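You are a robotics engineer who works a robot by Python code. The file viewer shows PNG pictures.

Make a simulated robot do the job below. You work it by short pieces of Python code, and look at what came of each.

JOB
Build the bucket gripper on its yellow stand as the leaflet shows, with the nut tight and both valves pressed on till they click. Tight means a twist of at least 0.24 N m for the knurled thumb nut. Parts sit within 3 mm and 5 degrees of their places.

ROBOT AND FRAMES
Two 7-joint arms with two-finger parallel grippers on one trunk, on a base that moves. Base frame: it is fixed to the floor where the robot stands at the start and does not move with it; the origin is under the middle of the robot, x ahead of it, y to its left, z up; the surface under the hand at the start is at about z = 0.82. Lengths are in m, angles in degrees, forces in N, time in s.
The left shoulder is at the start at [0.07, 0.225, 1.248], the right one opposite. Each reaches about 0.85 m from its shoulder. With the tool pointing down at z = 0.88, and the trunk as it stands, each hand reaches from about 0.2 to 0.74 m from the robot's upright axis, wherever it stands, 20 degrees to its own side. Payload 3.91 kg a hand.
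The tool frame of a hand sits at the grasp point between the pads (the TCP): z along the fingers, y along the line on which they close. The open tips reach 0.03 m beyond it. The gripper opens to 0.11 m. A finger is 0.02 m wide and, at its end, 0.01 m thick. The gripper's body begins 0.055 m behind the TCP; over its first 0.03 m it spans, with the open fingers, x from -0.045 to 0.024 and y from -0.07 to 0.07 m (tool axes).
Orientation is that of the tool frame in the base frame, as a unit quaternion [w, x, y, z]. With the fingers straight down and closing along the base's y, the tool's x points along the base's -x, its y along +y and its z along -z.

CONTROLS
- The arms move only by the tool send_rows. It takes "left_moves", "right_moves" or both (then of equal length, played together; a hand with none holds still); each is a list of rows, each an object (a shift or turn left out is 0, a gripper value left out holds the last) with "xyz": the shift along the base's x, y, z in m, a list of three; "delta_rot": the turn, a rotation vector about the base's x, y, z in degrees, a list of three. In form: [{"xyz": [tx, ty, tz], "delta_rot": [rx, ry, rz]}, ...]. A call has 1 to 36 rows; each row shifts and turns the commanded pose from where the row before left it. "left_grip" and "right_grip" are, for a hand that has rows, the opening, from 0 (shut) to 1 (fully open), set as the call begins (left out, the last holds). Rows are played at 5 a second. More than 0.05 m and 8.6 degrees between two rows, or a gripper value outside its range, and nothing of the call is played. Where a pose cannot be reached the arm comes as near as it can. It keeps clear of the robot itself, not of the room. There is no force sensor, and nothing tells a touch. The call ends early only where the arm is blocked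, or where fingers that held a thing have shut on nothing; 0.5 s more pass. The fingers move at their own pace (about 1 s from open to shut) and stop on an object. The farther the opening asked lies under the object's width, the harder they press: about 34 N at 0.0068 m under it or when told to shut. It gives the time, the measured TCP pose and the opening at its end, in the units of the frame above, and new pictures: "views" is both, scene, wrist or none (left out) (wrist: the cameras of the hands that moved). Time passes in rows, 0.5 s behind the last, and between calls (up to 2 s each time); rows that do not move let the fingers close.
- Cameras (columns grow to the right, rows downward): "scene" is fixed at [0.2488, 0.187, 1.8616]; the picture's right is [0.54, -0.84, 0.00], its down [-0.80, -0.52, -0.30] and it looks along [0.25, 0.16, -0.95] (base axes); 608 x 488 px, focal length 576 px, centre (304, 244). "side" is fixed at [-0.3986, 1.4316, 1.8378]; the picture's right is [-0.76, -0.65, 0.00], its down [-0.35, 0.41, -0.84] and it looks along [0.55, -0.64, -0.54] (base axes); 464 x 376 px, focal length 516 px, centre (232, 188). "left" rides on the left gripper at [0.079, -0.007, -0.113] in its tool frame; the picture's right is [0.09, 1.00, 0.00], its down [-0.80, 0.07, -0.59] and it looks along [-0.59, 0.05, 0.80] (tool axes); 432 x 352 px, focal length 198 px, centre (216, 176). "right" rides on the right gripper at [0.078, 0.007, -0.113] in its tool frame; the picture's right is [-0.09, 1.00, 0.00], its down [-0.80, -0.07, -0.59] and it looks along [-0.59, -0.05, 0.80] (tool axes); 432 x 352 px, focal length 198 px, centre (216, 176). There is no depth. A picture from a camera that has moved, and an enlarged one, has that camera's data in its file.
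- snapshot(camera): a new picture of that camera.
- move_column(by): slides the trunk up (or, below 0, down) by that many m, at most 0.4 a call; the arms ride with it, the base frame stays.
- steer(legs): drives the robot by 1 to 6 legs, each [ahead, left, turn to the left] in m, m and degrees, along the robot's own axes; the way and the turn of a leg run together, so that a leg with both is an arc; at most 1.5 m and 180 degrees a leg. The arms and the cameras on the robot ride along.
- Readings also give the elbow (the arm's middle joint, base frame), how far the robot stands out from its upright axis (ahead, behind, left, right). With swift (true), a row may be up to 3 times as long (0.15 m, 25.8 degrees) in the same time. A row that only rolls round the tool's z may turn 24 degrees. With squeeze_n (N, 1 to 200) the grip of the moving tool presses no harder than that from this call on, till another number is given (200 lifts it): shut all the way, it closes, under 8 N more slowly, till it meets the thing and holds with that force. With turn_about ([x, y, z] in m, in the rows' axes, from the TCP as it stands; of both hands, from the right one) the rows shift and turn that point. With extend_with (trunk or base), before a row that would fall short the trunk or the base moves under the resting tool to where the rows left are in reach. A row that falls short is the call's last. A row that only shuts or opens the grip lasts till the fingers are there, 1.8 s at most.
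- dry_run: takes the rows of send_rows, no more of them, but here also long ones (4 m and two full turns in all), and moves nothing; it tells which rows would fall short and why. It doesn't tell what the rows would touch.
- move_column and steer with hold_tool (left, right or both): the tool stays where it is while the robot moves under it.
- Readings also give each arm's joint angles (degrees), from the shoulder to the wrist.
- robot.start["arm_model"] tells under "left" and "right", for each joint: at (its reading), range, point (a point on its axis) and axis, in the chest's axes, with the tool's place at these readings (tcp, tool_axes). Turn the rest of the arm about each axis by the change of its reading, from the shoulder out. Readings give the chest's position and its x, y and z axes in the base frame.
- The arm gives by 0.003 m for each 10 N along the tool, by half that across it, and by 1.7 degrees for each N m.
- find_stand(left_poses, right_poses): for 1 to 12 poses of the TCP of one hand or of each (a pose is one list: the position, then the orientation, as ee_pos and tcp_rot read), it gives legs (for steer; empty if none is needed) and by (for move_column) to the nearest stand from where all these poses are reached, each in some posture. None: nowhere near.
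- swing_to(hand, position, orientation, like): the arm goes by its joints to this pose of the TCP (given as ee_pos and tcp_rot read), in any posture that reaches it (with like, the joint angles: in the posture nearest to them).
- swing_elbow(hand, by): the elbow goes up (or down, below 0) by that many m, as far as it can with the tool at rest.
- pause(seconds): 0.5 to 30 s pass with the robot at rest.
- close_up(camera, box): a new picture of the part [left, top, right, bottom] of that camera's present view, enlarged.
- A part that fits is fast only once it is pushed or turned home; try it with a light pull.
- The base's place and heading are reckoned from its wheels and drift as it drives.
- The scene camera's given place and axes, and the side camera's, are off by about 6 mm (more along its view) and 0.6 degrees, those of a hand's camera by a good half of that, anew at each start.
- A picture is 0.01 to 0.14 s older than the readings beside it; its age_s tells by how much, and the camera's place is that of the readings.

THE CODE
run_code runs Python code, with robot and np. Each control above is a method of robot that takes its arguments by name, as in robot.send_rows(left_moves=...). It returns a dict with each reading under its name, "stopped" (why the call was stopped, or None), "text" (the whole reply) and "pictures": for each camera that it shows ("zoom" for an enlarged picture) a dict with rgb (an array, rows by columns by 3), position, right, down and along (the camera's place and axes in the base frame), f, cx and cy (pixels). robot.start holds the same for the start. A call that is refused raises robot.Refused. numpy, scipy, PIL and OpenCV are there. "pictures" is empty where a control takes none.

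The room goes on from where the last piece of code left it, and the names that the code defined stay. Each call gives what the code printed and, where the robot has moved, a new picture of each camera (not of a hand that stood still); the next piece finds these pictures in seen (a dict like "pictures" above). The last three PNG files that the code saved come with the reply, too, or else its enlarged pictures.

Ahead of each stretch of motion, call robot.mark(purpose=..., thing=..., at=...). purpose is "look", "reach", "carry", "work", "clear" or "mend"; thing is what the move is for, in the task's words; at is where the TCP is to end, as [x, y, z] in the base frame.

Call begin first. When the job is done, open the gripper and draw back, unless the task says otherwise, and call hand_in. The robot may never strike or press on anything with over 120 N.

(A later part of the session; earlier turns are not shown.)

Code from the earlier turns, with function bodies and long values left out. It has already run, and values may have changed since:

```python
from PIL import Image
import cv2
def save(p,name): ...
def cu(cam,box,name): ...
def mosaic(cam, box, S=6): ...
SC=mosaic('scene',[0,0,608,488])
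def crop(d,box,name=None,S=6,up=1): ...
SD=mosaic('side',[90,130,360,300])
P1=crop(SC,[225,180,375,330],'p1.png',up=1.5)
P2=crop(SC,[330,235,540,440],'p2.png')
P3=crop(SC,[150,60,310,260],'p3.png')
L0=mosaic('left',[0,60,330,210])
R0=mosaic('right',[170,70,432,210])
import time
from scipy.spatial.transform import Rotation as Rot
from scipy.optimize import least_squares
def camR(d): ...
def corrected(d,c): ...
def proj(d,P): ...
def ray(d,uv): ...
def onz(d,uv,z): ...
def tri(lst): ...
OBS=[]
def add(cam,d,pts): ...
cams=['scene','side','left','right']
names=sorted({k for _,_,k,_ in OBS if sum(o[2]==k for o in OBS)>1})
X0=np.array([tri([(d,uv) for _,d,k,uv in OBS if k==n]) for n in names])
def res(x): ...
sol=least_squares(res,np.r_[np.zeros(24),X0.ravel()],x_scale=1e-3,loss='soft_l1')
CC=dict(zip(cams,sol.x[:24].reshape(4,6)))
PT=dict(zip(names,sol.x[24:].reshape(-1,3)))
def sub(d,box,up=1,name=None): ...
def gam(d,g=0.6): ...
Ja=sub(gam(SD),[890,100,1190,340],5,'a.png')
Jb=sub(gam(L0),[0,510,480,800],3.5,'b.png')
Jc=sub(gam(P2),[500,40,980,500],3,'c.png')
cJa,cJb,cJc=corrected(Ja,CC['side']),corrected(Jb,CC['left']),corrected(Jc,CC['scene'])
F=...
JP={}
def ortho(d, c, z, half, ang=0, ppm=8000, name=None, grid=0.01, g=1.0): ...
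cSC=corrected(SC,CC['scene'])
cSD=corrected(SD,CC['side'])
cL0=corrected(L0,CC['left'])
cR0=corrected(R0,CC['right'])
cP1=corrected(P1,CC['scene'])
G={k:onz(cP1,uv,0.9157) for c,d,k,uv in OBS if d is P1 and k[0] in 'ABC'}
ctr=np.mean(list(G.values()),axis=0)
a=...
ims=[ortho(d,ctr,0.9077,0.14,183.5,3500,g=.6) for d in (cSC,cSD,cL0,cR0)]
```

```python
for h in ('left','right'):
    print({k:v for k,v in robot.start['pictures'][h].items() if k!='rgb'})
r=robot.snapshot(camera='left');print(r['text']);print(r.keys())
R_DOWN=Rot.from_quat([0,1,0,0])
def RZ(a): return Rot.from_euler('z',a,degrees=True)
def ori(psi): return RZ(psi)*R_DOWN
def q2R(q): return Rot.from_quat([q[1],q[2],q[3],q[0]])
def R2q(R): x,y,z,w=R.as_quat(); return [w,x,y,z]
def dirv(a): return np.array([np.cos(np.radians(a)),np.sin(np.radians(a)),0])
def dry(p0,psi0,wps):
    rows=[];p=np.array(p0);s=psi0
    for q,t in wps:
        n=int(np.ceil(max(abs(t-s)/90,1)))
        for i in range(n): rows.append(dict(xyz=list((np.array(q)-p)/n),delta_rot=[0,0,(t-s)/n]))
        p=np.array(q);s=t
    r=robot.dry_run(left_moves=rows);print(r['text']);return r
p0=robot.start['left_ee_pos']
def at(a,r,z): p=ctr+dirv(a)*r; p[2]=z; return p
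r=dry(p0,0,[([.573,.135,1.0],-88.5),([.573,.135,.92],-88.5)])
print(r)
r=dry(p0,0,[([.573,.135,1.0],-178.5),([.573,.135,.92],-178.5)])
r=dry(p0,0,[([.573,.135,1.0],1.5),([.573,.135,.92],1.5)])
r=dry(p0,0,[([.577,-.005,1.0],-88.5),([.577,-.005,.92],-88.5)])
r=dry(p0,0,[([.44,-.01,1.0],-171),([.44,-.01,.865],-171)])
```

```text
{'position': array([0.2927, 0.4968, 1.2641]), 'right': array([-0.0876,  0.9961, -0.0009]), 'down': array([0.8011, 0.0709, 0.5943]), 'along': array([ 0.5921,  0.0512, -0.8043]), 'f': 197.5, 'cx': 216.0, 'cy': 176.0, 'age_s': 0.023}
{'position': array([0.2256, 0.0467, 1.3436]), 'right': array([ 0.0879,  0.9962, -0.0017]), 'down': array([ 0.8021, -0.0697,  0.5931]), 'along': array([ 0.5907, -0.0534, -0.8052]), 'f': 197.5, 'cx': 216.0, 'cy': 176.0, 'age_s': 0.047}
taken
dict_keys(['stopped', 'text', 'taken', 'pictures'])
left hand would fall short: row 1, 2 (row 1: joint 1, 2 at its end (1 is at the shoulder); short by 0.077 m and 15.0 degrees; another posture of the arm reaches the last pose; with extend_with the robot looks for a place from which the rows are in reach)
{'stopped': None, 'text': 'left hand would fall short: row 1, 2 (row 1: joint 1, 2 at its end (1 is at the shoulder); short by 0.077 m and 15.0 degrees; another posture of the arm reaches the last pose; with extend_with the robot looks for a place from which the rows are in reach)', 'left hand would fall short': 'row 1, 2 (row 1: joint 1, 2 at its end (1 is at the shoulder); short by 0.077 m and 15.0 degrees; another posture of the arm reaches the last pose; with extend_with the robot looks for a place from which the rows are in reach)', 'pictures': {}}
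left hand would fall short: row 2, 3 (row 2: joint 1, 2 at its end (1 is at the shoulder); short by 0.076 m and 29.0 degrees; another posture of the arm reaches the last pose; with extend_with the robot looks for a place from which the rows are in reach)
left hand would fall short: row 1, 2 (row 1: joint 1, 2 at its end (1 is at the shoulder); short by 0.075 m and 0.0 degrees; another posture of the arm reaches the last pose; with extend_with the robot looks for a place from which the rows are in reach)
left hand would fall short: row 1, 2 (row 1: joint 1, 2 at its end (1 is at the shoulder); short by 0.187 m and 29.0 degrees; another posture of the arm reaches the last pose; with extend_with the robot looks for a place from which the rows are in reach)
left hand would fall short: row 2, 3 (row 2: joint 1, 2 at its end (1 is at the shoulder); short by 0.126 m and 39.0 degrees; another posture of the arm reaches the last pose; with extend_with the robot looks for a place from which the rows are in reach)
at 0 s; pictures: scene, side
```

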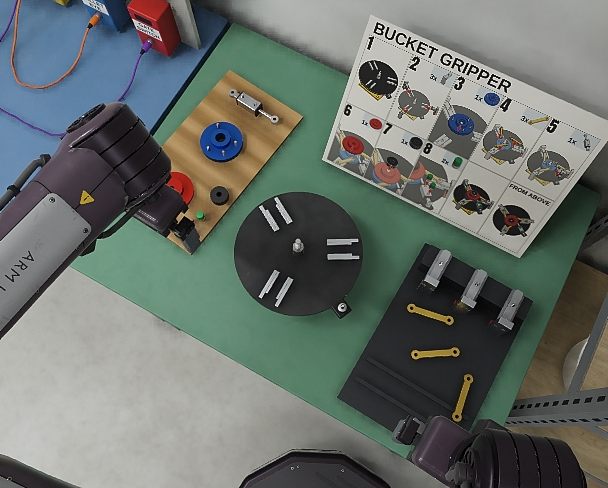

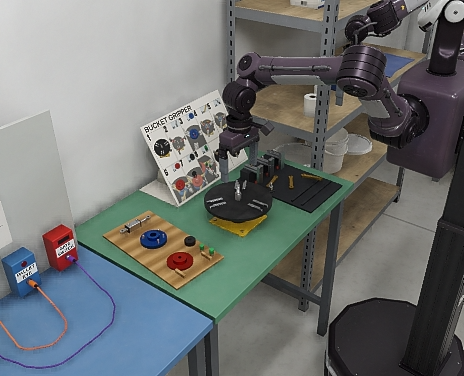

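```python
AM=robot.start['arm_model']
CH=(np.array(robot.start['chest position']),np.array(robot.start['chest axes']).T)
def rod(a,t):
    a=np.array(a)/np.linalg.norm(a);K=np.array([[0,-a[2],a[1]],[a[2],0,-a[0]],[-a[1],a[0],0]])
    return np.eye(3)+np.sin(t)*K+(1-np.cos(t))*K@K
def fk(h,q,ch=None,full=False):
    ch=ch or CH;m=AM[h];R=ch[1].copy();t=ch[0].copy();pts=[]
    for i in range(7):
        p=np.array(m['point'][i]);pts.append(R@p+t)
        Ri=rod(m['axis'][i],np.radians(q[i]-m['at'][i]))
        t=t+R@(p-Ri@p);R=R@Ri
    P=R@np.array(m['tcp'])+t;T=R@np.array(m['tool_axes']).T
    return (P,T,pts) if full else (P,T)
for h in AM: print(fk(h,robot.start[h+'_joint angles']))
def ik(h,p,R,q0,ch=None,w=0.003,free7=True):
    rg=np.array(AM[h]['range'],float).copy()
    if free7: rg[6]=[-900,900]
    mid=rg.mean(1);hw=(rg[:,1]-rg[:,0])/2
    def f(q):
        P,T=fk(h,q,ch)
        return np.r_[P-p,0.3*Rot.from_matrix(T@R.as_matrix().T).as_rotvec(),w*((q-mid)/hw)**3]
    s=least_squares(f,np.clip(q0,rg[:,0]+.1,rg[:,1]-.1),bounds=(rg[:,0],rg[:,1]))
    return s.x,np.linalg.norm(s.fun[:6])
keyp={'jaw1':[.573,.135,.92],'jaw3':[.577,-.005,.92],'link3':[.44,-.01,.865],'link1':[.54,.1,.86],'A':at(183.6,.17,.95),'B':at(303.6,.17,.95),'C':at(63.6,.17,.95),'linkC':at(76,.054,.95),'ctr':at(0,0,.98),'hub':[.62,.617,.87],'cyl':[.718,.617,.86],'v2':[.433,.552,.87]}
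for h,q0 in (('left',[100,30,100,90,-50,60,0]),('right',[100,10,-100,90,-50,60,0])):
    for k,p in keyp.items():
        q,e=ik(h,np.array(p),ori(0),q0)
        print(h,k,np.round(q),round(e,4),fk(h,q,full=True)[2][3])
```

```text
(array([0.3675, 0.5008, 1.1508]), array([[-1.    ,  0.0009,  0.0022],
       [ 0.0009,  1.    ,  0.001 ],
       [-0.0022,  0.001 , -1.    ]]))
(array([0.3021, 0.0397, 1.2315]), array([[-1.    , -0.0014,  0.0034],
       [-0.0014,  1.    ,  0.0013],
       [-0.0034,  0.0013, -1.    ]]))
left jaw1 [107. -23. 147.  64.  53.  35. 226.] 0.0325 [0.3433 0.1188 1.314 ]
left jaw3 [ 76. -23. 147.   2. -84. 115. 118.] 0.1353 [0.3386 0.1188 1.1637]
left link3 [ 72. -23. 131.   2.  84.  46. 288.] 0.1071 [0.3354 0.1227 1.1498]
left link1 [ 97. -23. 147.  57.  52.  34. 230.] 0.0581 [0.3508 0.1188 1.265 ]
left A [135. -13. 143. 133.  34.  10. 166.] 0.0001 [0.2921 0.1712 1.4429]
left B [113. -23. 142.  75.  53.  31. 218.] 0.0001 [0.3355 0.1202 1.3417]
left C [ 80.  18. 147.   2. -84. 115.  77.] 0.1086 [0.3459 0.3284 1.1837]
left linkC [ 77.  10. 147.   2. -84. 115.  85.] 0.1274 [0.3523 0.291  1.1651]
left ctr [123. -15. 136.  98.  49.  26. 190.] 0.0 [0.3253 0.1638 1.3942]
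left hub [ 78.  23. 147.   2. -84. 115.  72.] 0.203 [0.3332 0.3526 1.1738]
left cyl [ 80.  19. 147.   2. -84. 115.  75.] 0.2642 [0.3422 0.3363 1.181 ]
left v2 [ 96.  12. 121.  75.  60.  14. 180.] 0.0 [0.3593 0.3069 1.2682]
right jaw1 [  95.  -23. -127.   39.  -63.   32. -201.] 0.0285 [ 0.3404 -0.092   1.2583]
right jaw3 [  97.   -3. -122.   55.  -67.   24. -209.] 0.0001 [ 0.368  -0.1889  1.273 ]
right link3 [  94.   10. -117.   91.  -63.    3. -189.] 0.0 [ 0.3692 -0.2565  1.2569]
right link1 [  86.  -23. -126.   35.  -66.   25. -205.] 0.0002 [ 0.339  -0.0923  1.2165]
right A [  81.  -23.  -90.   70.  -77.   -9. -179.] 0.1105 [ 0.3356 -0.0883  1.2057]
right B [  95.  -23. -115.   39.  -66.   22. -202.] 0.0788 [ 0.3392 -0.09    1.2632]
right C [  78.  -23.  -86.   47.  -57.  -13. -209.] 0.2716 [ 0.3333 -0.0884  1.1933]
right linkC [  82.  -23.  -89.   50.  -66.   -8. -200.] 0.1806 [ 0.3363 -0.0883  1.211 ]
right ctr [  90.  -23.  -93.   52.  -71.    1. -195.] 0.1384 [ 0.3388 -0.0883  1.2471]
right hub [  61.  -23.  -76.   44.  -42.  -30. -232.] 0.3759 [ 0.3071 -0.0888  1.1201]
right cyl [  62.  -23.  -73.   39.  -39.  -29. -240.] 0.4138 [ 0.3108 -0.0891  1.1271]
right v2 [  48.  -23.  -75.   56.  -47.  -43. -229.] 0.2777 [ 0.2746 -0.0889  1.0726]
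at 0 s; pictures: none, as the robot has not moved
```

```python
def jac(h,q,ch=None):
    ch=ch or CH;m=AM[h];R=ch[1].copy();t=ch[0].copy();pts=[];ax=[]
    for i in range(7):
        p=np.array(m['point'][i]);pts.append(R@p+t);ax.append(R@np.array(m['axis'][i]))
        Ri=rod(m['axis'][i],np.radians(q[i]-m['at'][i]))
        t=t+R@(p-Ri@p);R=R@Ri
    P=R@np.array(m['tcp'])+t;T=R@np.array(m['tool_axes']).T
    ax=np.array(ax);pts=np.array(pts)
    return P,T,np.vstack([np.cross(ax,P-pts).T,ax.T]),pts
def ik2(h,p,R,q0,ch=None,it=80):
    rg=np.array(AM[h]['range'],float).copy();rg[6]=[-900,900]
    mid=rg.mean(1);hw=(rg[:,1]-rg[:,0])/2;q=np.array(q0,float);Rm=R.as_matrix()
    for k in range(it):
        P,T,J,pts=jac(h,q,ch);e=np.r_[p-P,Rot.from_matrix(Rm@T.T).as_rotvec()]
        Ji=J.T@np.linalg.inv(J@J.T+1e-4*np.eye(6))
        dq=np.degrees(Ji@e)
        if k<it-8: dq+=(np.eye(7)-Ji@J)@(-10*((q-mid)/hw)**5)
        dq*=min(1,15/np.abs(dq).max());q=np.clip(q+dq,rg[:,0],rg[:,1])
    mar=np.min(np.minimum(q-rg[:,0],rg[:,1]-q)[:6])
    return q,np.linalg.norm(e),mar,pts[3]
rng=np.random.default_rng(0)
t0=time.time()
for k,p in keyp.items():
    for nm,q0 in (('cur',robot.start['left_joint angles']),('alt',[150,10,110,100,50,50,156]),('mid',[40,100,30,100,-20,50,156])):
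        q,e,mar,el=ik2('left',np.array(p),ori(0),q0)
        print(k,nm,np.round(q),round(e,4),round(mar),el)
print(time.time()-t0)
```

```text
jaw1 cur [-66. 147.  49.  79. -56.  22. 152.] 0.3246 0 [0.313  0.3769 1.3411]
jaw1 alt [114. -23. 147.  78.  46.  29. 222.] 0.1549 0 [0.3343 0.1188 1.3437]
jaw1 mid [-66. 147.  49.  79. -56.  22. 152.] 0.3246 0 [0.313  0.3769 1.3411]
jaw3 cur [-66. 147.  56.  78. -57.  20. 165.] 0.5899 0 [0.313  0.3757 1.343 ]
jaw3 alt [113. -23. 147.  72.  48.  31. 239.] 0.4098 0 [0.3348 0.1188 1.3422]
jaw3 mid [-66. 147.  56.  78. -57.  20. 165.] 0.5899 0 [0.313  0.3757 1.343 ]
link3 cur [-66. 147.  56. 102. -54.   5. 181.] 0.5261 0 [0.313  0.3757 1.3431]
link3 alt [135. -23. 147. 129.  31.  -2. 237.] 1.1235 0 [0.28   0.1188 1.4344]
link3 mid [-66. 147.  56. 102. -54.   5. 181.] 0.5261 0 [0.313  0.3757 1.3431]
link1 cur [-66. 147.  47.  85. -49.  15. 161.] 0.4099 0 [0.313  0.3773 1.3404]
link1 alt [110. -23. 147.  84.  39.  21. 222.] 0.3021 0 [0.3394 0.1188 1.3282]
link1 mid [  87.   18. -109.   71.  -70.    3.  145.] 0.0 14 [0.3608 0.3003 1.2231]
A cur [-19. 117.  -1. 132. -57.   5. 138.] 0.0 12 [0.1346 0.4933 1.3693]
A alt [128. -20. 137. 133.  44.   8. 169.] 0.0 3 [0.3048 0.1371 1.4133]
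A mid [-19. 115.   0. 132. -59.   4. 137.] 0.0 12 [0.1308 0.4988 1.3585]
B cur [-66. 147.  46.  75. -59.  26. 141.] 0.1931 0 [0.313  0.3775 1.3401]
B alt [110. -23. 135.  73.  59.  27. 222.] 0.0482 0 [0.3405 0.1218 1.3285]
B mid [-66. 147.  46.  75. -59.  26. 141.] 0.1931 0 [0.313  0.3775 1.3401]
C cur [-65. 144.  11.  59. -37.  46. 122.] 0.0 1 [0.2999 0.4004 1.3331]
C alt [ 98.  14. 121.  45.  71.  29. 208.] 0.0 13 [0.3559 0.3153 1.2785]
C mid [-65. 144.  11.  59. -38.  46. 122.] 0.0 1 [0.2998 0.4005 1.333 ]
linkC cur [-52. 135.  20.  89. -49.  26. 128.] 0.0 12 [0.2542 0.4326 1.3654]
linkC alt [108. -11. 122.  86.  63.  19. 195.] 0.0 12 [0.3574 0.1846 1.3269]
linkC mid [-52. 135.  20.  89. -49.  26. 128.] 0.0 12 [0.2542 0.4327 1.3654]
ctr cur [-48. 136.  25.  98. -54.  25. 134.] 0.0 11 [0.2455 0.4295 1.3828]
ctr alt [117. -19. 128.  97.  59.  22. 195.] 0.0 4 [0.3333 0.1438 1.3678]
ctr mid [-48. 136.  25.  98. -54.  25. 134.] 0.0 11 [0.2455 0.4295 1.3828]
hub cur [-66. 142.   1.  24.   0.  64. 142.] 0.4724 0 [0.2929 0.4129 1.3246]
hub alt [ 89.  30. 147.  20.  -2.  69. 145.] 0.6815 0 [0.3022 0.41   1.1937]
hub mid [-66. 142.   1.  24.   0.  64. 142.] 0.4724 0 [0.2929 0.4129 1.3246]
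cyl cur [-66. 143.  14.   2.  14.  81. 152.] 0.8392 0 [0.3019 0.3996 1.3292]
cyl alt [ 90.  28. 145.  17.  -0.  71. 151.] 0.6815 2 [0.3126 0.3967 1.1956]
cyl mid [-66. 140.   5.   3.  34.  75. 170.] 0.8441 0 [0.2938 0.4116 1.3253]
v2 cur [-56. 124.   4.  80. -36.  26. 113.] 0.0 10 [0.2199 0.4749 1.3257]
v2 alt [ 92.  10. 116.  74.  65.   9. 185.] 0.0 19 [0.3624 0.298  1.2486]
v2 mid [-56. 124.   4.  80. -36.  26. 113.] 0.0 10 [0.2195 0.4753 1.3253]
1.252985954284668
at 0 s; pictures: none, as the robot has not moved
```

```python
# batch model: for tool straight down, best joint margin as a function of TCP relative to the chest
def rodb(a,t):
    a=np.array(a)/np.linalg.norm(a);K=np.array([[0,-a[2],a[1]],[a[2],0,-a[0]],[-a[1],a[0],0]])
    return np.eye(3)+np.sin(t)[:,None,None]*K+(1-np.cos(t))[:,None,None]*(K@K)
def sample(h,lo,hi,N=1500000):
    m=AM[h];q=rng.uniform(lo,hi,(N,4));R=np.tile(np.eye(3),(N,1,1));t=np.zeros((N,3))
    for i in range(4):
        p=np.array(m['point'][i])
        if i==3: el=R@p+t
        Ri=rodb(m['axis'][i],np.radians(q[:,i]-m['at'][i]))
        t=t+np.einsum('nij,nj->ni',R,p-Ri@p);R=R@Ri
    # joint 5 such that axis 6 is level, joint 6 such that the tool is down
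    g=np.einsum('nji,j->ni',R,np.array([0,0,-1.]))
    a5,a6=np.array(m['axis'][4]),np.array(m['axis'][5]);b=np.cross(a5,a6)
    d5=np.degrees(np.arctan2(-(g@a6),g@b));q5=(d5+m['at'][4]+90)%180-90
    Ri=rodb(a5,np.radians(q5-m['at'][4]));p=np.array(m['point'][4]);t=t+np.einsum('nij,nj->ni',R,p-Ri@p);R=R@Ri
    g=np.einsum('nji,j->ni',R,np.array([0,0,-1.]));z=np.array(m['tool_axes'][2])
    d6=np.degrees(np.arctan2(g@np.cross(a6,z),g@z));q6=(d6+m['at'][5]+180)%360-180
    Ri=rodb(a6,np.radians(d6));p=np.array(m['point'][5]);t=t+np.einsum('nij,nj->ni',R,p-Ri@p);R=R@Ri
    P=R@np.array(m['tcp'])+t;x=R@np.array(m['tool_axes'][0]);psi=np.degrees(np.arctan2(-x[:,1],-x[:,0]))
    sg=np.sign(m['axis'][6][2]);psic=(psi-sg*m['at'][6])%360   # yaw at joint 7 = 0
    Q=np.c_[q,q5,q6];rg=np.array(m['range'])[:6];mar=np.minimum(Q-rg[:,0],rg[:,1]-Q).min(1)
    k=(mar>0)&(P[:,0]>.1)&(P[:,2]<-.05)&(P[:,2]>-.62)
    return dict(P=P[k],Q=Q[k],mar=mar[k],el=el[k],psic=psic[k])
from scipy.spatial import cKDTree
SM={'right':sample('right',[20,-23,-147,2],[170,80,0,144]),'leftcur':sample('left',[-66,90,-60,2],[30,147,100,144]),'leftalt':sample('left',[20,-23,0,2],[170,80,147,144]),'leftalt2':sample('left',[20,-23,-147,2],[170,80,0,144])}
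for s in SM.values(): s['T']=cKDTree(s['P'])
def best(b,p,st):
    s=SM[b];rel=RZ(-st[2]).apply(np.array(p)-[st[0],st[1],1.247+st[3]]);i=s['T'].query_ball_point(rel,0.018)
    if not i: return -1,None
    j=i[np.argmax(s['mar'][i])];return s['mar'][j],j
KR=['jaw1','jaw3','link3','link1','A','B','C','linkC'];keyp['cylP']=[.47,.275,.95];keyp['red']=[.484,.636,.87]
KL=['ctr','hub','cyl','v2','cylP','red']
out=[]
for x in (0,.05,.1,.15):
  for y in np.arange(.15,.55,.05):
    for hd in (-15,0,15,30):
      for dz in (-.1,0,.08,.16):
        st=(x,y,hd,dz);mr=min(best('right',keyp[k],st)[0] for k in KR)
        if mr>3: out.append((mr,)+tuple(min(best(b,keyp[k],st)[0] for k in KL) for b in ('leftcur','leftalt','leftalt2'))+st)
out=np.array(out)
for c in (1,2,3): print(np.round(out[np.argsort(-np.minimum(out[:,0],out[:,c]))[:8]],2))
pose=lambda k:list(keyp[k])+R2q(ori(180))
print(robot.find_stand(left_poses=[pose(k) for k in KL],right_poses=[pose(k) for k in KR])['text'])
```

```text
[[ 9.81 -1.   -1.   -1.    0.    0.2  30.    0.16]
 [18.47 -1.   -1.   -1.    0.    0.25 30.    0.16]
 [ 4.99 -1.   -1.   -1.    0.    0.3  15.    0.  ]
 [ 5.98 -1.   -1.   -1.    0.    0.3  15.    0.08]
 [ 6.28 -1.   -1.   -1.    0.    0.3  15.    0.16]
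 [15.23 -1.   -1.   -1.    0.    0.35 15.    0.08]
 [13.45 -1.   -1.   -1.    0.    0.35 15.    0.16]
 [20.51 -1.   -1.   -1.    0.    0.4  15.    0.16]]
[[ 9.81 -1.   -1.   -1.    0.    0.2  30.    0.16]
 [18.47 -1.   -1.   -1.    0.    0.25 30.    0.16]
 [ 4.99 -1.   -1.   -1.    0.    0.3  15.    0.  ]
 [ 5.98 -1.   -1.   -1.    0.    0.3  15.    0.08]
 [ 6.28 -1.   -1.   -1.    0.    0.3  15.    0.16]
 [15.23 -1.   -1.   -1.    0.    0.35 15.    0.08]
 [13.45 -1.   -1.   -1.    0.    0.35 15.    0.16]
 [20.51 -1.   -1.   -1.    0.    0.4  15.    0.16]]
[[ 13.43  -1.    -1.    12.43   0.15   0.4    0.     0.16]
 [ 12.3   -1.    -1.    11.78   0.15   0.5  -15.     0.16]
 [ 11.02  -1.    -1.    12.72   0.1    0.4    0.     0.08]
 [ 13.45  -1.    -1.    10.47   0.15   0.3   15.     0.16]
 [ 10.12  -1.    -1.    11.78   0.1    0.4    0.     0.16]
 [  9.94  -1.    -1.    11.46   0.1    0.5  -15.     0.08]
 [  8.88  -1.    -1.    10.71   0.15   0.5  -15.     0.08]
 [  8.56  -1.    -1.    11.6    0.1    0.5  -15.     0.16]]
legs: [[0.15, 0.375, 0.0]]
by: 0.1
at 0 s; pictures: scene, side
```

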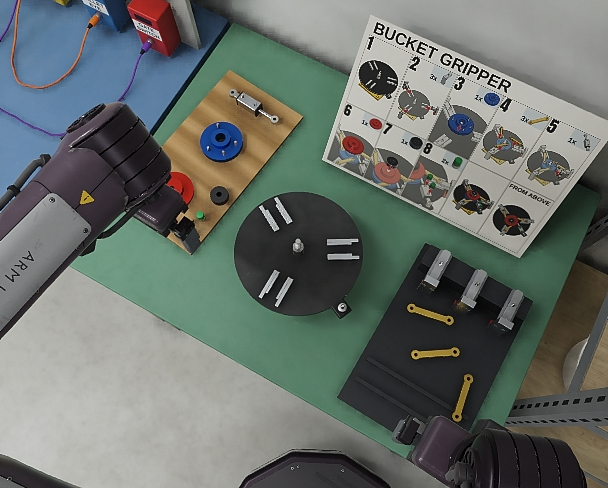

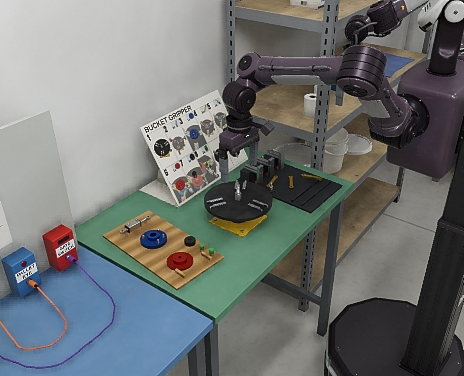

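```python
ALL=KR+KL
for b in ('right','leftalt2','leftcur'):
    out=[]
    for x in (0,.05,.1,.15,.2):
      for y in np.arange(-.2,.75,.05):
        for hd in (-30,-15,0,15,30):
          for dz in (0,.06,.12,.18):
            st=(x,y,hd,dz);m=99
            for k in ['cyl','jaw3','A']+ALL:
                m=min(m,best(b,keyp[k],st)[0])
                if m<0: break
            out.append((m,)+st)
    out=np.array(out);print(b);print(np.round(out[np.argsort(-out[:,0])[:8]],2))
for st in [(0.1,0.4,0,.1),(0.13,.4,0,.13)]:
  for b,K in (('right',KR+['ctr']),('leftalt2',KL)):
    for k in K:
        m,j=best(b,keyp[k],st)
        if j is not None: print(st,b,k,round(m),np.round(SM[b]['Q'][j]),round(SM[b]['psic'][j]))
S1=corrected(robot.start['pictures']['scene'],CC['scene']);S2=corrected(robot.start['pictures']['side'],CC['side'])
print('table edge',onz(S1,(75,266),.82),onz(S1,(390,448),.82),onz(S2,(216,322),.82),onz(S2,(354,182),.82))
print('leaflet',tri([(S1,(370,15)),(S2,(139,126))]),tri([(S1,(322,158)),(S2,(178,206))]),tri([(S1,(521,258)),(S2,(248,159))]),tri([(S1,(608,122)),(S2,(217,90))]))
save(mosaic('side',[200,0,464,376],S=3),'a.png')
```

```text
right
[[ 11.91   0.2    0.6    0.     0.18]
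 [  6.77   0.15   0.6    0.     0.18]
 [  6.69   0.2    0.55   0.     0.18]
 [  5.74   0.2    0.65 -15.     0.12]
 [  5.4    0.15   0.65   0.     0.18]
 [  5.31   0.15   0.6    0.     0.12]
 [  2.46   0.1    0.6    0.     0.06]
 [ -1.     0.2    0.7  -30.     0.  ]]
leftalt2
[[ 12.6    0.2    0.1    0.     0.18]
 [ 10.97   0.1    0.2  -15.     0.18]
 [  8.82   0.2    0.15   0.     0.18]
 [  5.69   0.15   0.15   0.     0.12]
 [  5.26   0.15   0.25 -15.     0.18]
 [  3.04   0.15   0.2  -15.     0.18]
 [  2.26   0.1    0.15   0.     0.06]
 [  1.17   0.1    0.25 -15.     0.18]]
leftcur
[[ -1.     0.    -0.2  -30.     0.  ]
 [ -1.     0.    -0.2  -30.     0.06]
 [ -1.     0.    -0.2  -30.     0.12]
 [ -1.     0.    -0.2  -30.     0.18]
 [ -1.     0.    -0.2  -15.     0.  ]
 [ -1.     0.    -0.2  -15.     0.06]
 [ -1.     0.    -0.2  -15.     0.12]
 [ -1.     0.    -0.2  -15.     0.18]]
(0.1, 0.4, 0, 0.1) right jaw1 26 [  87.   45. -120.   88.  -58.   -1.] 133
(0.1, 0.4, 0, 0.1) right jaw3 26 [  86.   58. -119.   80.  -58.    3.] 113
(0.1, 0.4, 0, 0.1) right link3 36 [  64.   76. -108.   99.  -48.  -12.] 109
(0.1, 0.4, 0, 0.1) right link1 30 [  78.   51. -117.   90.  -54.   -8.] 129
(0.1, 0.4, 0, 0.1) right A 19 [  87.   13. -121.  125.  -65.  -20.] 199
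(0.1, 0.4, 0, 0.1) right B 24 [  92.   32. -121.   91.  -60.    1.] 148
(0.1, 0.4, 0, 0.1) right C 12 [  83.  -10. -108.   59.  -72.    3.] 161
(0.1, 0.4, 0, 0.1) right linkC 24 [  96.    3. -123.   93.  -57.    5.] 179
(0.1, 0.4, 0, 0.1) right ctr 24 [ 102.   15. -123.  107.  -58.    3.] 179
(0.1, 0.4, 0, 0.1) leftalt2 ctr 23 [  98.    0. -119.   93.  -61.    7.] 178
(0.1, 0.4, 0, 0.1) leftalt2 hub 29 [  78.   30. -118.   71.  -55.    1.] 226
(0.1, 0.4, 0, 0.1) leftalt2 cyl 29 [ 46.   6.  -9.  32. -41. -74.] 318
(0.1, 0.4, 0, 0.1) leftalt2 v2 27 [  79.   39. -120.  111.  -57.  -20.] 202
(0.1, 0.4, 0, 0.1) leftalt2 cylP 12 [  89.  -11. -115.   83.  -65.    2.] 176
(0.1, 0.4, 0, 0.1) leftalt2 red 29 [  75.   49. -115.  101.  -55.  -16.] 221
(0.13, 0.4, 0, 0.13) right jaw1 27 [  82.   47. -117.   89.  -57.   -5.] 132
(0.13, 0.4, 0, 0.13) right jaw3 29 [  80.   62. -116.   86.  -55.   -2.] 114
(0.13, 0.4, 0, 0.13) right link3 41 [  54.   79. -102.  101.  -43.  -15.] 106
(0.13, 0.4, 0, 0.13) right link1 33 [  70.   54. -113.   90.  -51.  -11.] 125
(0.13, 0.4, 0, 0.13) right A 19 [  81.    7. -125.  125.  -64.  -27.] 204
(0.13, 0.4, 0, 0.13) right B 25 [  90.   37. -122.   93.  -58.   -2.] 145
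(0.13, 0.4, 0, 0.13) right C 13 [  78.  -10. -110.   62.  -69.   -2.] 163
(0.13, 0.4, 0, 0.13) right linkC 24 [  89.    3. -123.   93.  -57.   -3.] 180
(0.13, 0.4, 0, 0.13) right ctr 25 [  96.   13. -122.  108.  -59.   -3.] 182
(0.13, 0.4, 0, 0.13) leftalt2 ctr 23 [  92.    2. -119.   98.  -61.   -2.] 175
(0.13, 0.4, 0, 0.13) leftalt2 hub 29 [  73.   35. -113.   76.  -55.   -6.] 228
(0.13, 0.4, 0, 0.13) leftalt2 cyl 33 [ 39.  10. -12.  39. -51. -70.] 308
(0.13, 0.4, 0, 0.13) leftalt2 v2 30 [  65.   43. -115.  109.  -54.  -30.] 210
(0.13, 0.4, 0, 0.13) leftalt2 cylP 12 [  83.  -11. -113.   83.  -68.   -4.] 176
(0.13, 0.4, 0, 0.13) leftalt2 red 33 [  68.   51. -114.  100.  -51.  -20.] 225
table edge [0.2666 0.7063 0.82  ] [0.3053 0.0492 0.82  ] [0.2511 0.737  0.82  ] [ 0.3188 -0.113   0.82  ]
leaflet [0.8473 0.4428 1.0906] [0.6999 0.4327 0.83  ] [0.7282 0.0109 0.8245] [0.8639 0.0409 1.0938]
at 0 s; pictures: a.png
```

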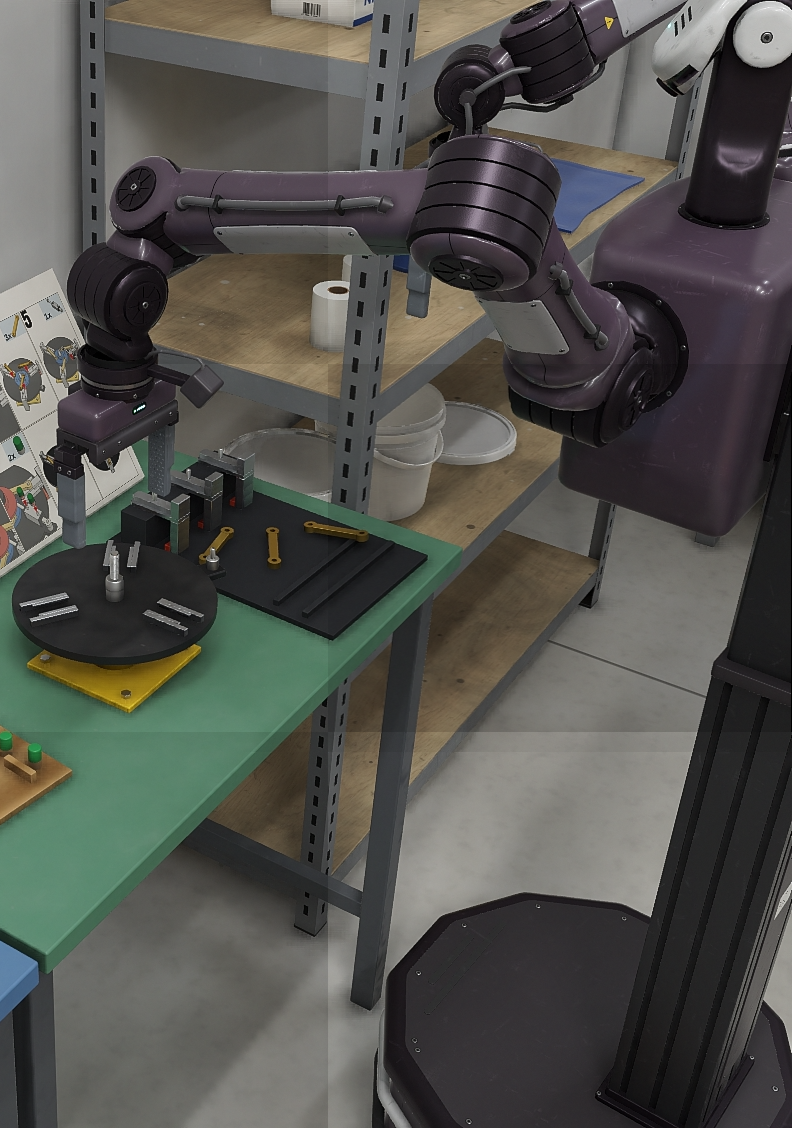

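```python
robot.mark(purpose='reach',thing='first jaw',at=[0.573,0.135,0.909])
r=robot.move_column(by=0.10);print(r['text'])
r=robot.steer(legs=[[0.10,0.40,0]]);print(r['text'])
LAST=r
```

```text
t: 1.8
left_ee_pos: [0.3699, 0.5026, 1.2482]
left_tcp_rot: [-0.001, 0.0, 1.0, -0.002]
left_opening: 0.11
left_joint angles: [3.9, 134.5, -12.8, 103.6, -70.4, 41.2, 104.2]
left_elbow: [0.0755, 0.4431, 1.5563]
right_ee_pos: [0.3053, 0.0421, 1.3297]
right_tcp_rot: [-0.001, 0.0, 1.0, -0.002]
right_opening: 0.1099
right_joint angles: [160.4, 9.8, -108.3, 112.3, -50.4, 61.2, -156.0]
right_elbow: [0.1742, -0.2593, 1.6248]
trunk travel left (down, up): [-0.843, 0.097]
robot x, y, heading: [0.0011, -0.0003, -0.1]
stands out: [0.416, 0.265, 0.573, 0.322]
chest position: [0.0036, 0.0031, 1.3473]
chest axes: [[1.0, 0.0, -0.0029], [0.0, 1.0, -0.0022], [0.0029, 0.0022, 1.0]]
t: 4.9
left_ee_pos: [0.4726, 0.8935, 1.2516]
left_tcp_rot: [-0.001, 0.003, 1.0, 0.0]
left_opening: 0.11
left_joint angles: [4.0, 134.6, -12.7, 103.6, -70.5, 41.2, 104.2]
left_elbow: [0.18, 0.8344, 1.5544]
right_ee_pos: [0.406, 0.4326, 1.3311]
right_tcp_rot: [-0.001, 0.003, 1.0, 0.0]
right_opening: 0.1099
right_joint angles: [160.5, 10.0, -108.2, 112.4, -50.4, 61.3, -156.1]
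right_elbow: [0.2752, 0.1372, 1.6281]
trunk travel left (down, up): [-0.843, 0.097]
robot x, y, heading: [0.1, 0.4001, -0.2]
stands out: [0.415, 0.265, 0.57, 0.326]
chest position: [0.103, 0.3962, 1.3475]
chest axes: [[1.0, -0.0054, -0.0022], [0.0054, 1.0, -0.0002], [0.0022, 0.0002, 1.0]]
at 5 s; pictures: scene, right, left, side
```

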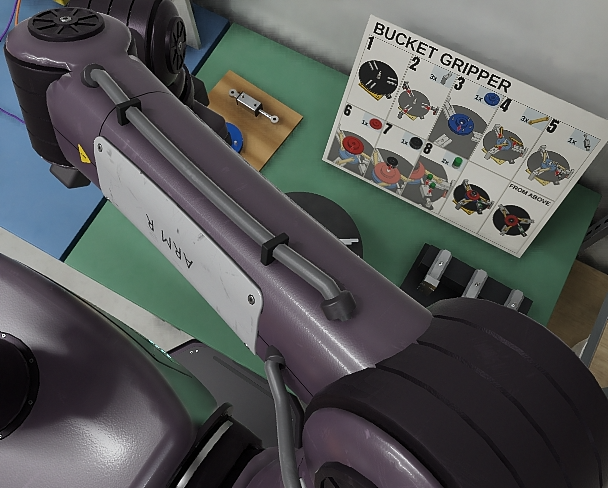

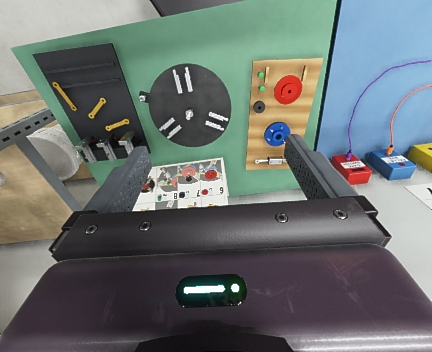

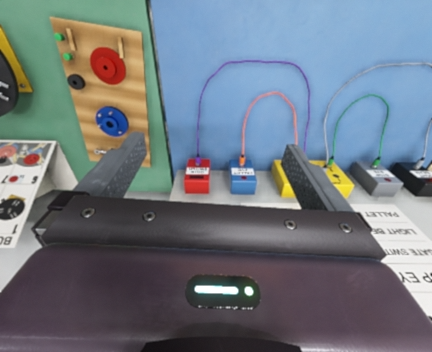

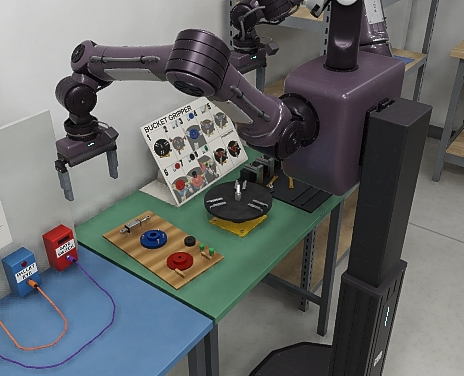

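```python
CH=(np.array(LAST['chest position']),np.array(LAST['chest axes']).T)
R1=mosaic('right',[40,40,370,230]);L1=mosaic('left',[30,10,370,230])
print({k:v for k,v in R1.items() if k!='rgb'});print({k:v for k,v in L1.items() if k!='rgb'})
def marks(d,pts,name,col=(255,0,0)):
    im=d['rgb'].copy()
    for k,P in pts.items():
        u,v=proj(d,P)[0]-.5
        if abs(u)<9000 and abs(v)<9000:
            cv2.drawMarker(im,(int(round(u)),int(round(v))),col,cv2.MARKER_CROSS,9,1)
    Image.fromarray(im).save(name)
marks(corrected(R1,CC['right']),PT,'a.png');marks(corrected(L1,CC['left']),PT,'b.png')
```

```text
{'position': array([0.3267, 0.4398, 1.4441]), 'right': array([ 0.0926,  0.9958, -0.0007]), 'down': array([ 0.8009, -0.074 ,  0.5942]), 'along': array([ 0.5916, -0.0556, -0.8043]), 'f': 1185.0, 'cx': 1056.0, 'cy': 816.0, 'age_s': 0.044}
{'position': array([0.3956, 0.8867, 1.364 ]), 'right': array([-0.0821,  0.9966,  0.0009]), 'down': array([0.8018, 0.0656, 0.594 ]), 'along': array([ 0.5918,  0.0494, -0.8045]), 'f': 1185.0, 'cx': 1116.0, 'cy': 996.0, 'age_s': 0.052}
at 5 s; pictures: a.png
```

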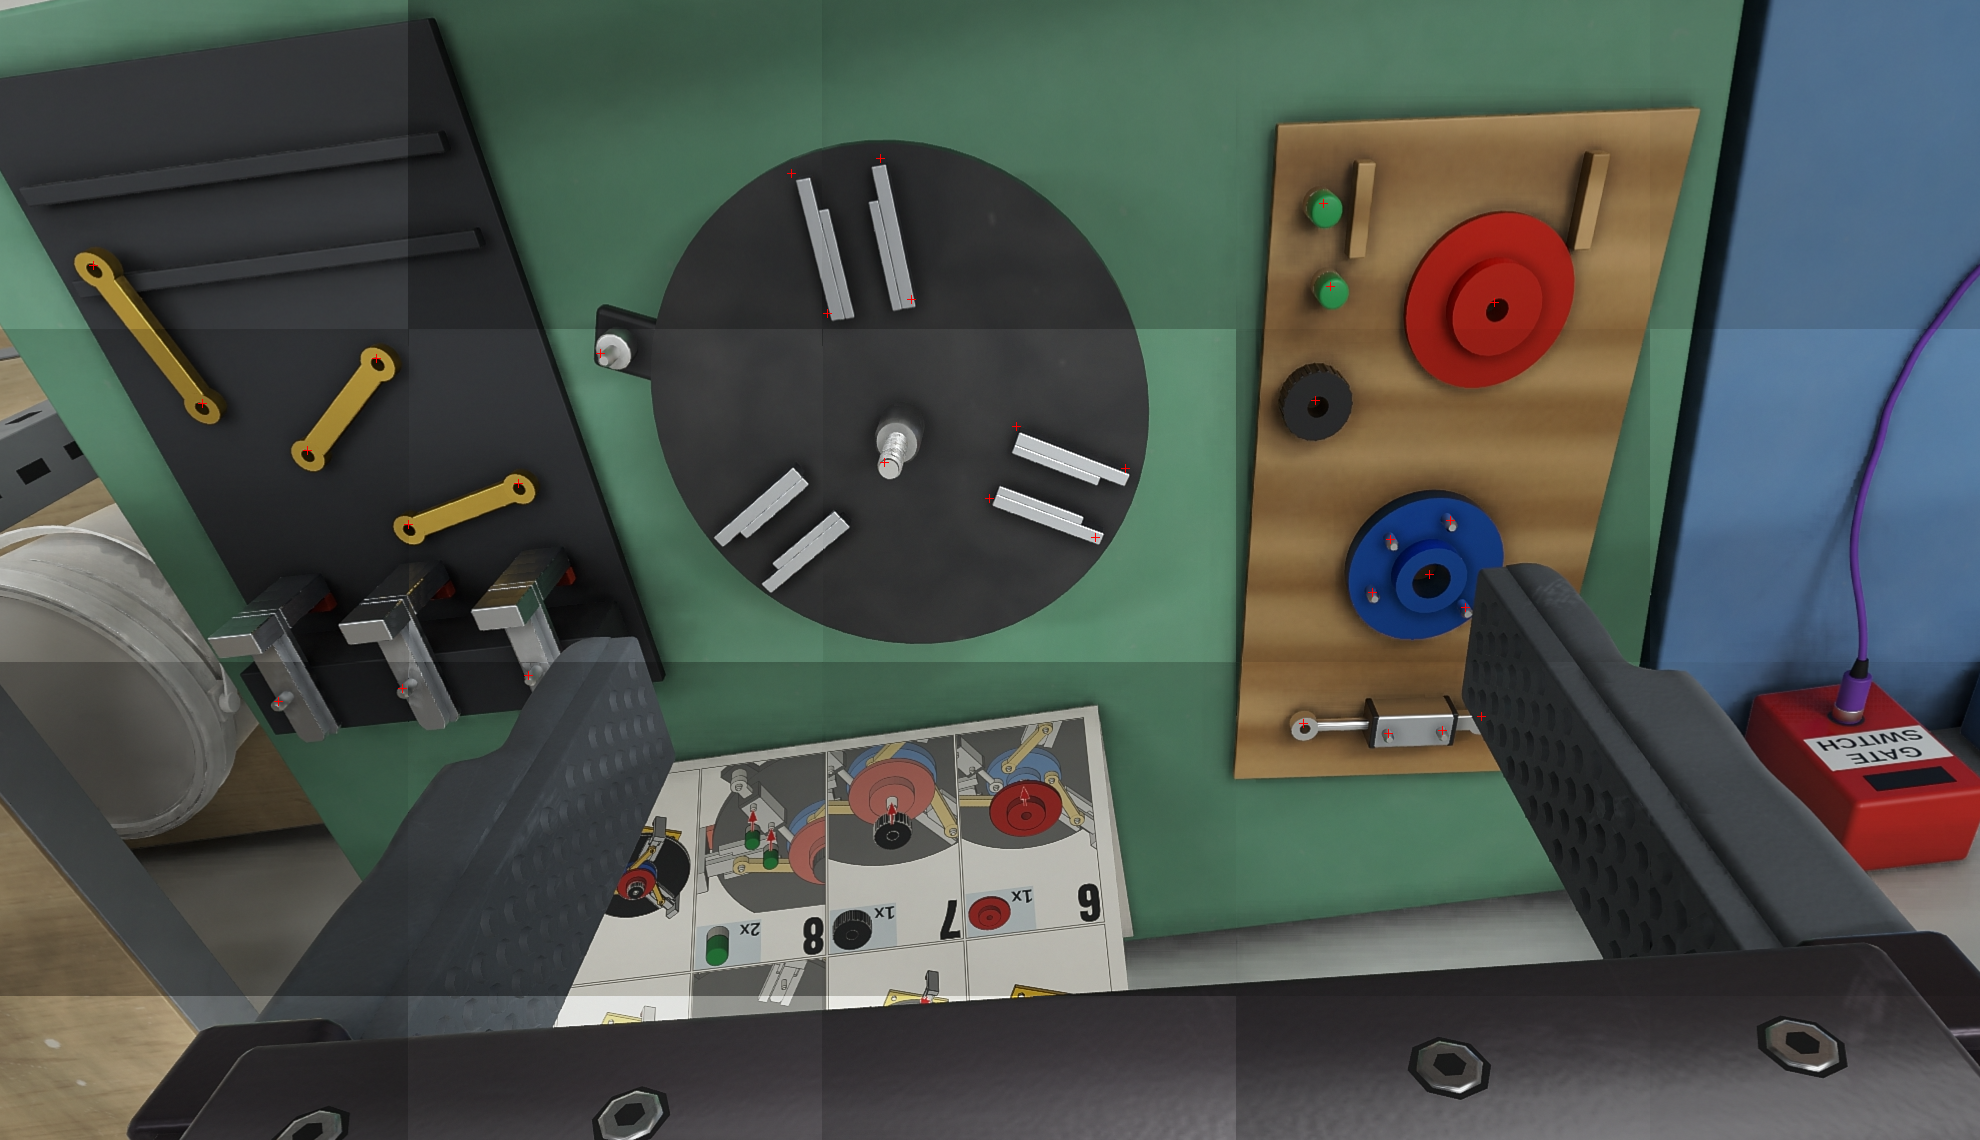

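```python
def poseR(v): return Rot.from_rotvec([v[3],v[4],0],degrees=True)*ori(v[5])
def R2v(R,near=0):
    z=R.apply([0,0,-1.]);ax=np.cross([0,0,1.],z);n=np.linalg.norm(ax)
    tv=ax/n*np.arctan2(n,z[2]) if n>1e-9 else np.zeros(3)
    x=(Rot.from_rotvec(-tv)*R).apply([-1.,0,0]);s=np.degrees(np.arctan2(x[1],x[0]))
    return np.r_[np.degrees(tv[:2]),(s-near+180)%360-180+near]
def V(p,psi,tilt=(0,0)): return np.r_[p,tilt,psi].astype(float)
CMD={h:np.r_[LAST[h+'_ee_pos'],R2v(q2R(LAST[h+'_tcp_rot']))] for h in ('left','right')}
def path(v0,wps,step=0.04,turn=8.0,blend=0.03,ease=2):
    pts=[np.array(v0,float)]+[np.array(w,float) for w in wps]
    dense=[pts[0]]
    for i in range(1,len(pts)-1):
        a,b,c=pts[i-1],pts[i],pts[i+1]
        fa=min(.5,blend/max(np.linalg.norm((a-b)[:3]),1e-9));fc=min(.5,blend/max(np.linalg.norm((c-b)[:3]),1e-9))
        p,q=b+(a-b)*fa,b+(c-b)*fc
        for t in np.linspace(0,1,12): dense.append((1-t)**2*p+2*t*(1-t)*b+t*t*q)
    dense=np.array(dense+[pts[-1]]);d=np.diff(dense,axis=0)
    c=np.r_[0,np.cumsum(np.maximum(np.linalg.norm(d[:,:3],axis=1)/step,np.linalg.norm(d[:,3:],axis=1)/turn)+1e-9)]
    n=1
    while True:
        k=np.arange(n);w=np.minimum(1,np.minimum(k+1,n-k)/(ease+1))
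        if w.sum()>=c[-1]: break
        n+=1
    s=np.cumsum(w)/w.sum()*c[-1]
    return np.array([np.interp(s,c,dense[:,j]) for j in range(6)]).T
def torows(v0,vs):
    rows=[]
    for v in vs:
        rows.append(dict(xyz=[float(x) for x in v[:3]-v0[:3]],delta_rot=[float(x) for x in (poseR(v)*poseR(v0).inv()).as_rotvec(degrees=True)]));v0=v
    return rows
def show(r,h):
    m=np.r_[r[h+'_ee_pos'],R2v(q2R(r[h+'_tcp_rot']),CMD[h][5])]
    print('t',r['t'],'stopped',r['stopped'],'| meas',m,'| meas-cmd mm',np.round((m-CMD[h])[:3]*1000,1),np.round((m-CMD[h])[3:],2),'| open',r[h+'_opening'],'| q',r[h+'_joint angles'],'chest z',r['chest position'][2])
    if r['stopped'] or 'short' in r['text']: print(r['text'])
def play(h,vs,grip=None,**kw):
    global LAST
    for i in range(0,len(vs),36):
        a={h+'_moves':torows(CMD[h],vs[i:i+36])}
        if grip is not None: a[h+'_grip']=float(np.clip(grip/0.11,0,1))
        LAST=robot.send_rows(**a,**kw);CMD[h]=np.array(vs[i:i+36][-1]);show(LAST,h)
        if LAST['stopped']: raise RuntimeError('stopped')
    return LAST
def go(h,wps,grip=None,step=0.04,turn=8.0,blend=0.03,ease=2,**kw):
    return play(h,path(CMD[h],wps,step,turn,blend,ease),grip,**kw)
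def grip(h,w,**kw): return play(h,[CMD[h].copy()],w,**kw)
def dry(h,wps):
    vs=[];v=CMD[h]
    for w in wps:
        n=int(np.ceil(max(abs(w[5]-v[5])/90,1)));vs+=[v+(w-v)*(i+1)/n for i in range(n)];v=w
    print(len(vs),robot.dry_run(**{h+'_moves':torows(CMD[h],vs)})['text'])
print(CMD)
J1=V([.573,.135,.909],-178.5);up=lambda v,d:v+np.array([0,0,d,0,0,0])
dry('right',[up(J1,.05),J1,up(J1,.14),V(at(63.6,.17,1.05),-296.4),V(at(63.6,.17,.941),-296.4),V(at(63.6,.124,.941),-296.4)])
J2=V([.575,.065,.909],-178.5)
dry('right',[up(J2,.05),J2,up(J2,.1),V(at(303.6,.17,1.0),-56.4),V(at(303.6,.17,.941),-56.4),V(at(303.6,.124,.941),-56.4)])
J3=V([.577,-.005,.909],-178.5)
dry('right',[up(J3,.05),J3,up(J3,.1),V(at(183.6,.17,1.0),-176.4),V(at(183.6,.17,.941),-176.4),V(at(183.6,.124,.941),-176.4)])
```

```text
{'left': array([ 0.4726,  0.8935,  1.2516,  0.0003,  0.1146, -0.3438]), 'right': array([ 0.406 ,  0.4326,  1.3311,  0.0003,  0.1146, -0.3438])}
8 every row is in reach
8 every row is in reach
7 every row is in reach
at 5 s; pictures: scene, side
```

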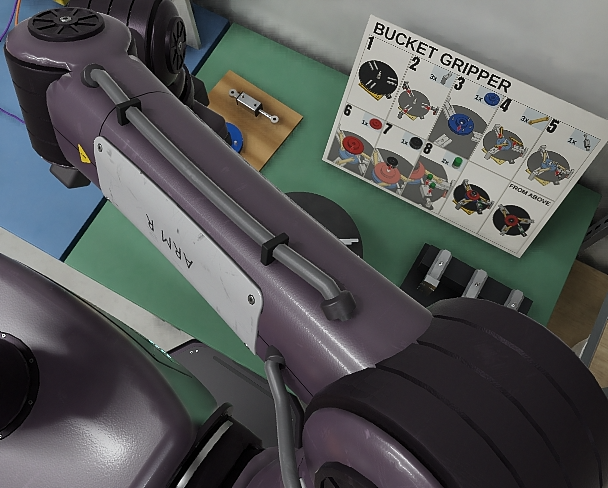

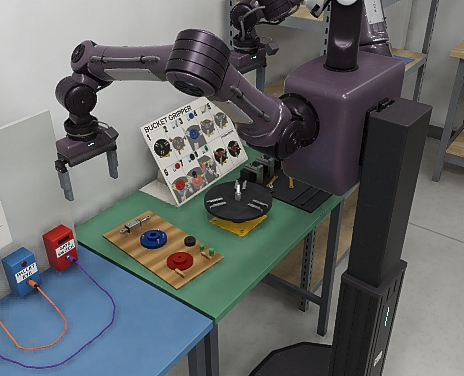

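```python
robot.mark(purpose='reach',thing='first jaw',at=[0.573,0.135,0.909])
go('right',[up(J1,.10),up(J1,.045)],grip=0.045)
R2=mosaic('right',[40,0,400,210],S=5);save(R2,'a.png')
print({k:v for k,v in R2.items() if k!='rgb'})
```

```text
t 11.0 stopped None | meas [   0.574     0.1369    0.9558   -0.0015    0.1146 -178.5104] | meas-cmd mm [1.  1.9 1.8] [-0.    0.11 -0.01] | open 0.0451 | q [98.3, 45.5, -126.5, 96.9, -59.0, 2.3, -41.7] chest z 1.3475
{'position': array([0.6515, 0.131 , 1.0683]), 'right': array([-0.0623, -0.9981,  0.0002]), 'down': array([-0.8003,  0.0501,  0.5975]), 'along': array([-0.5963,  0.0371, -0.8019]), 'f': 987.5, 'cx': 880.0, 'cy': 880.0, 'age_s': 0.039}
at 11 s; pictures: scene, right, side, a.png
```

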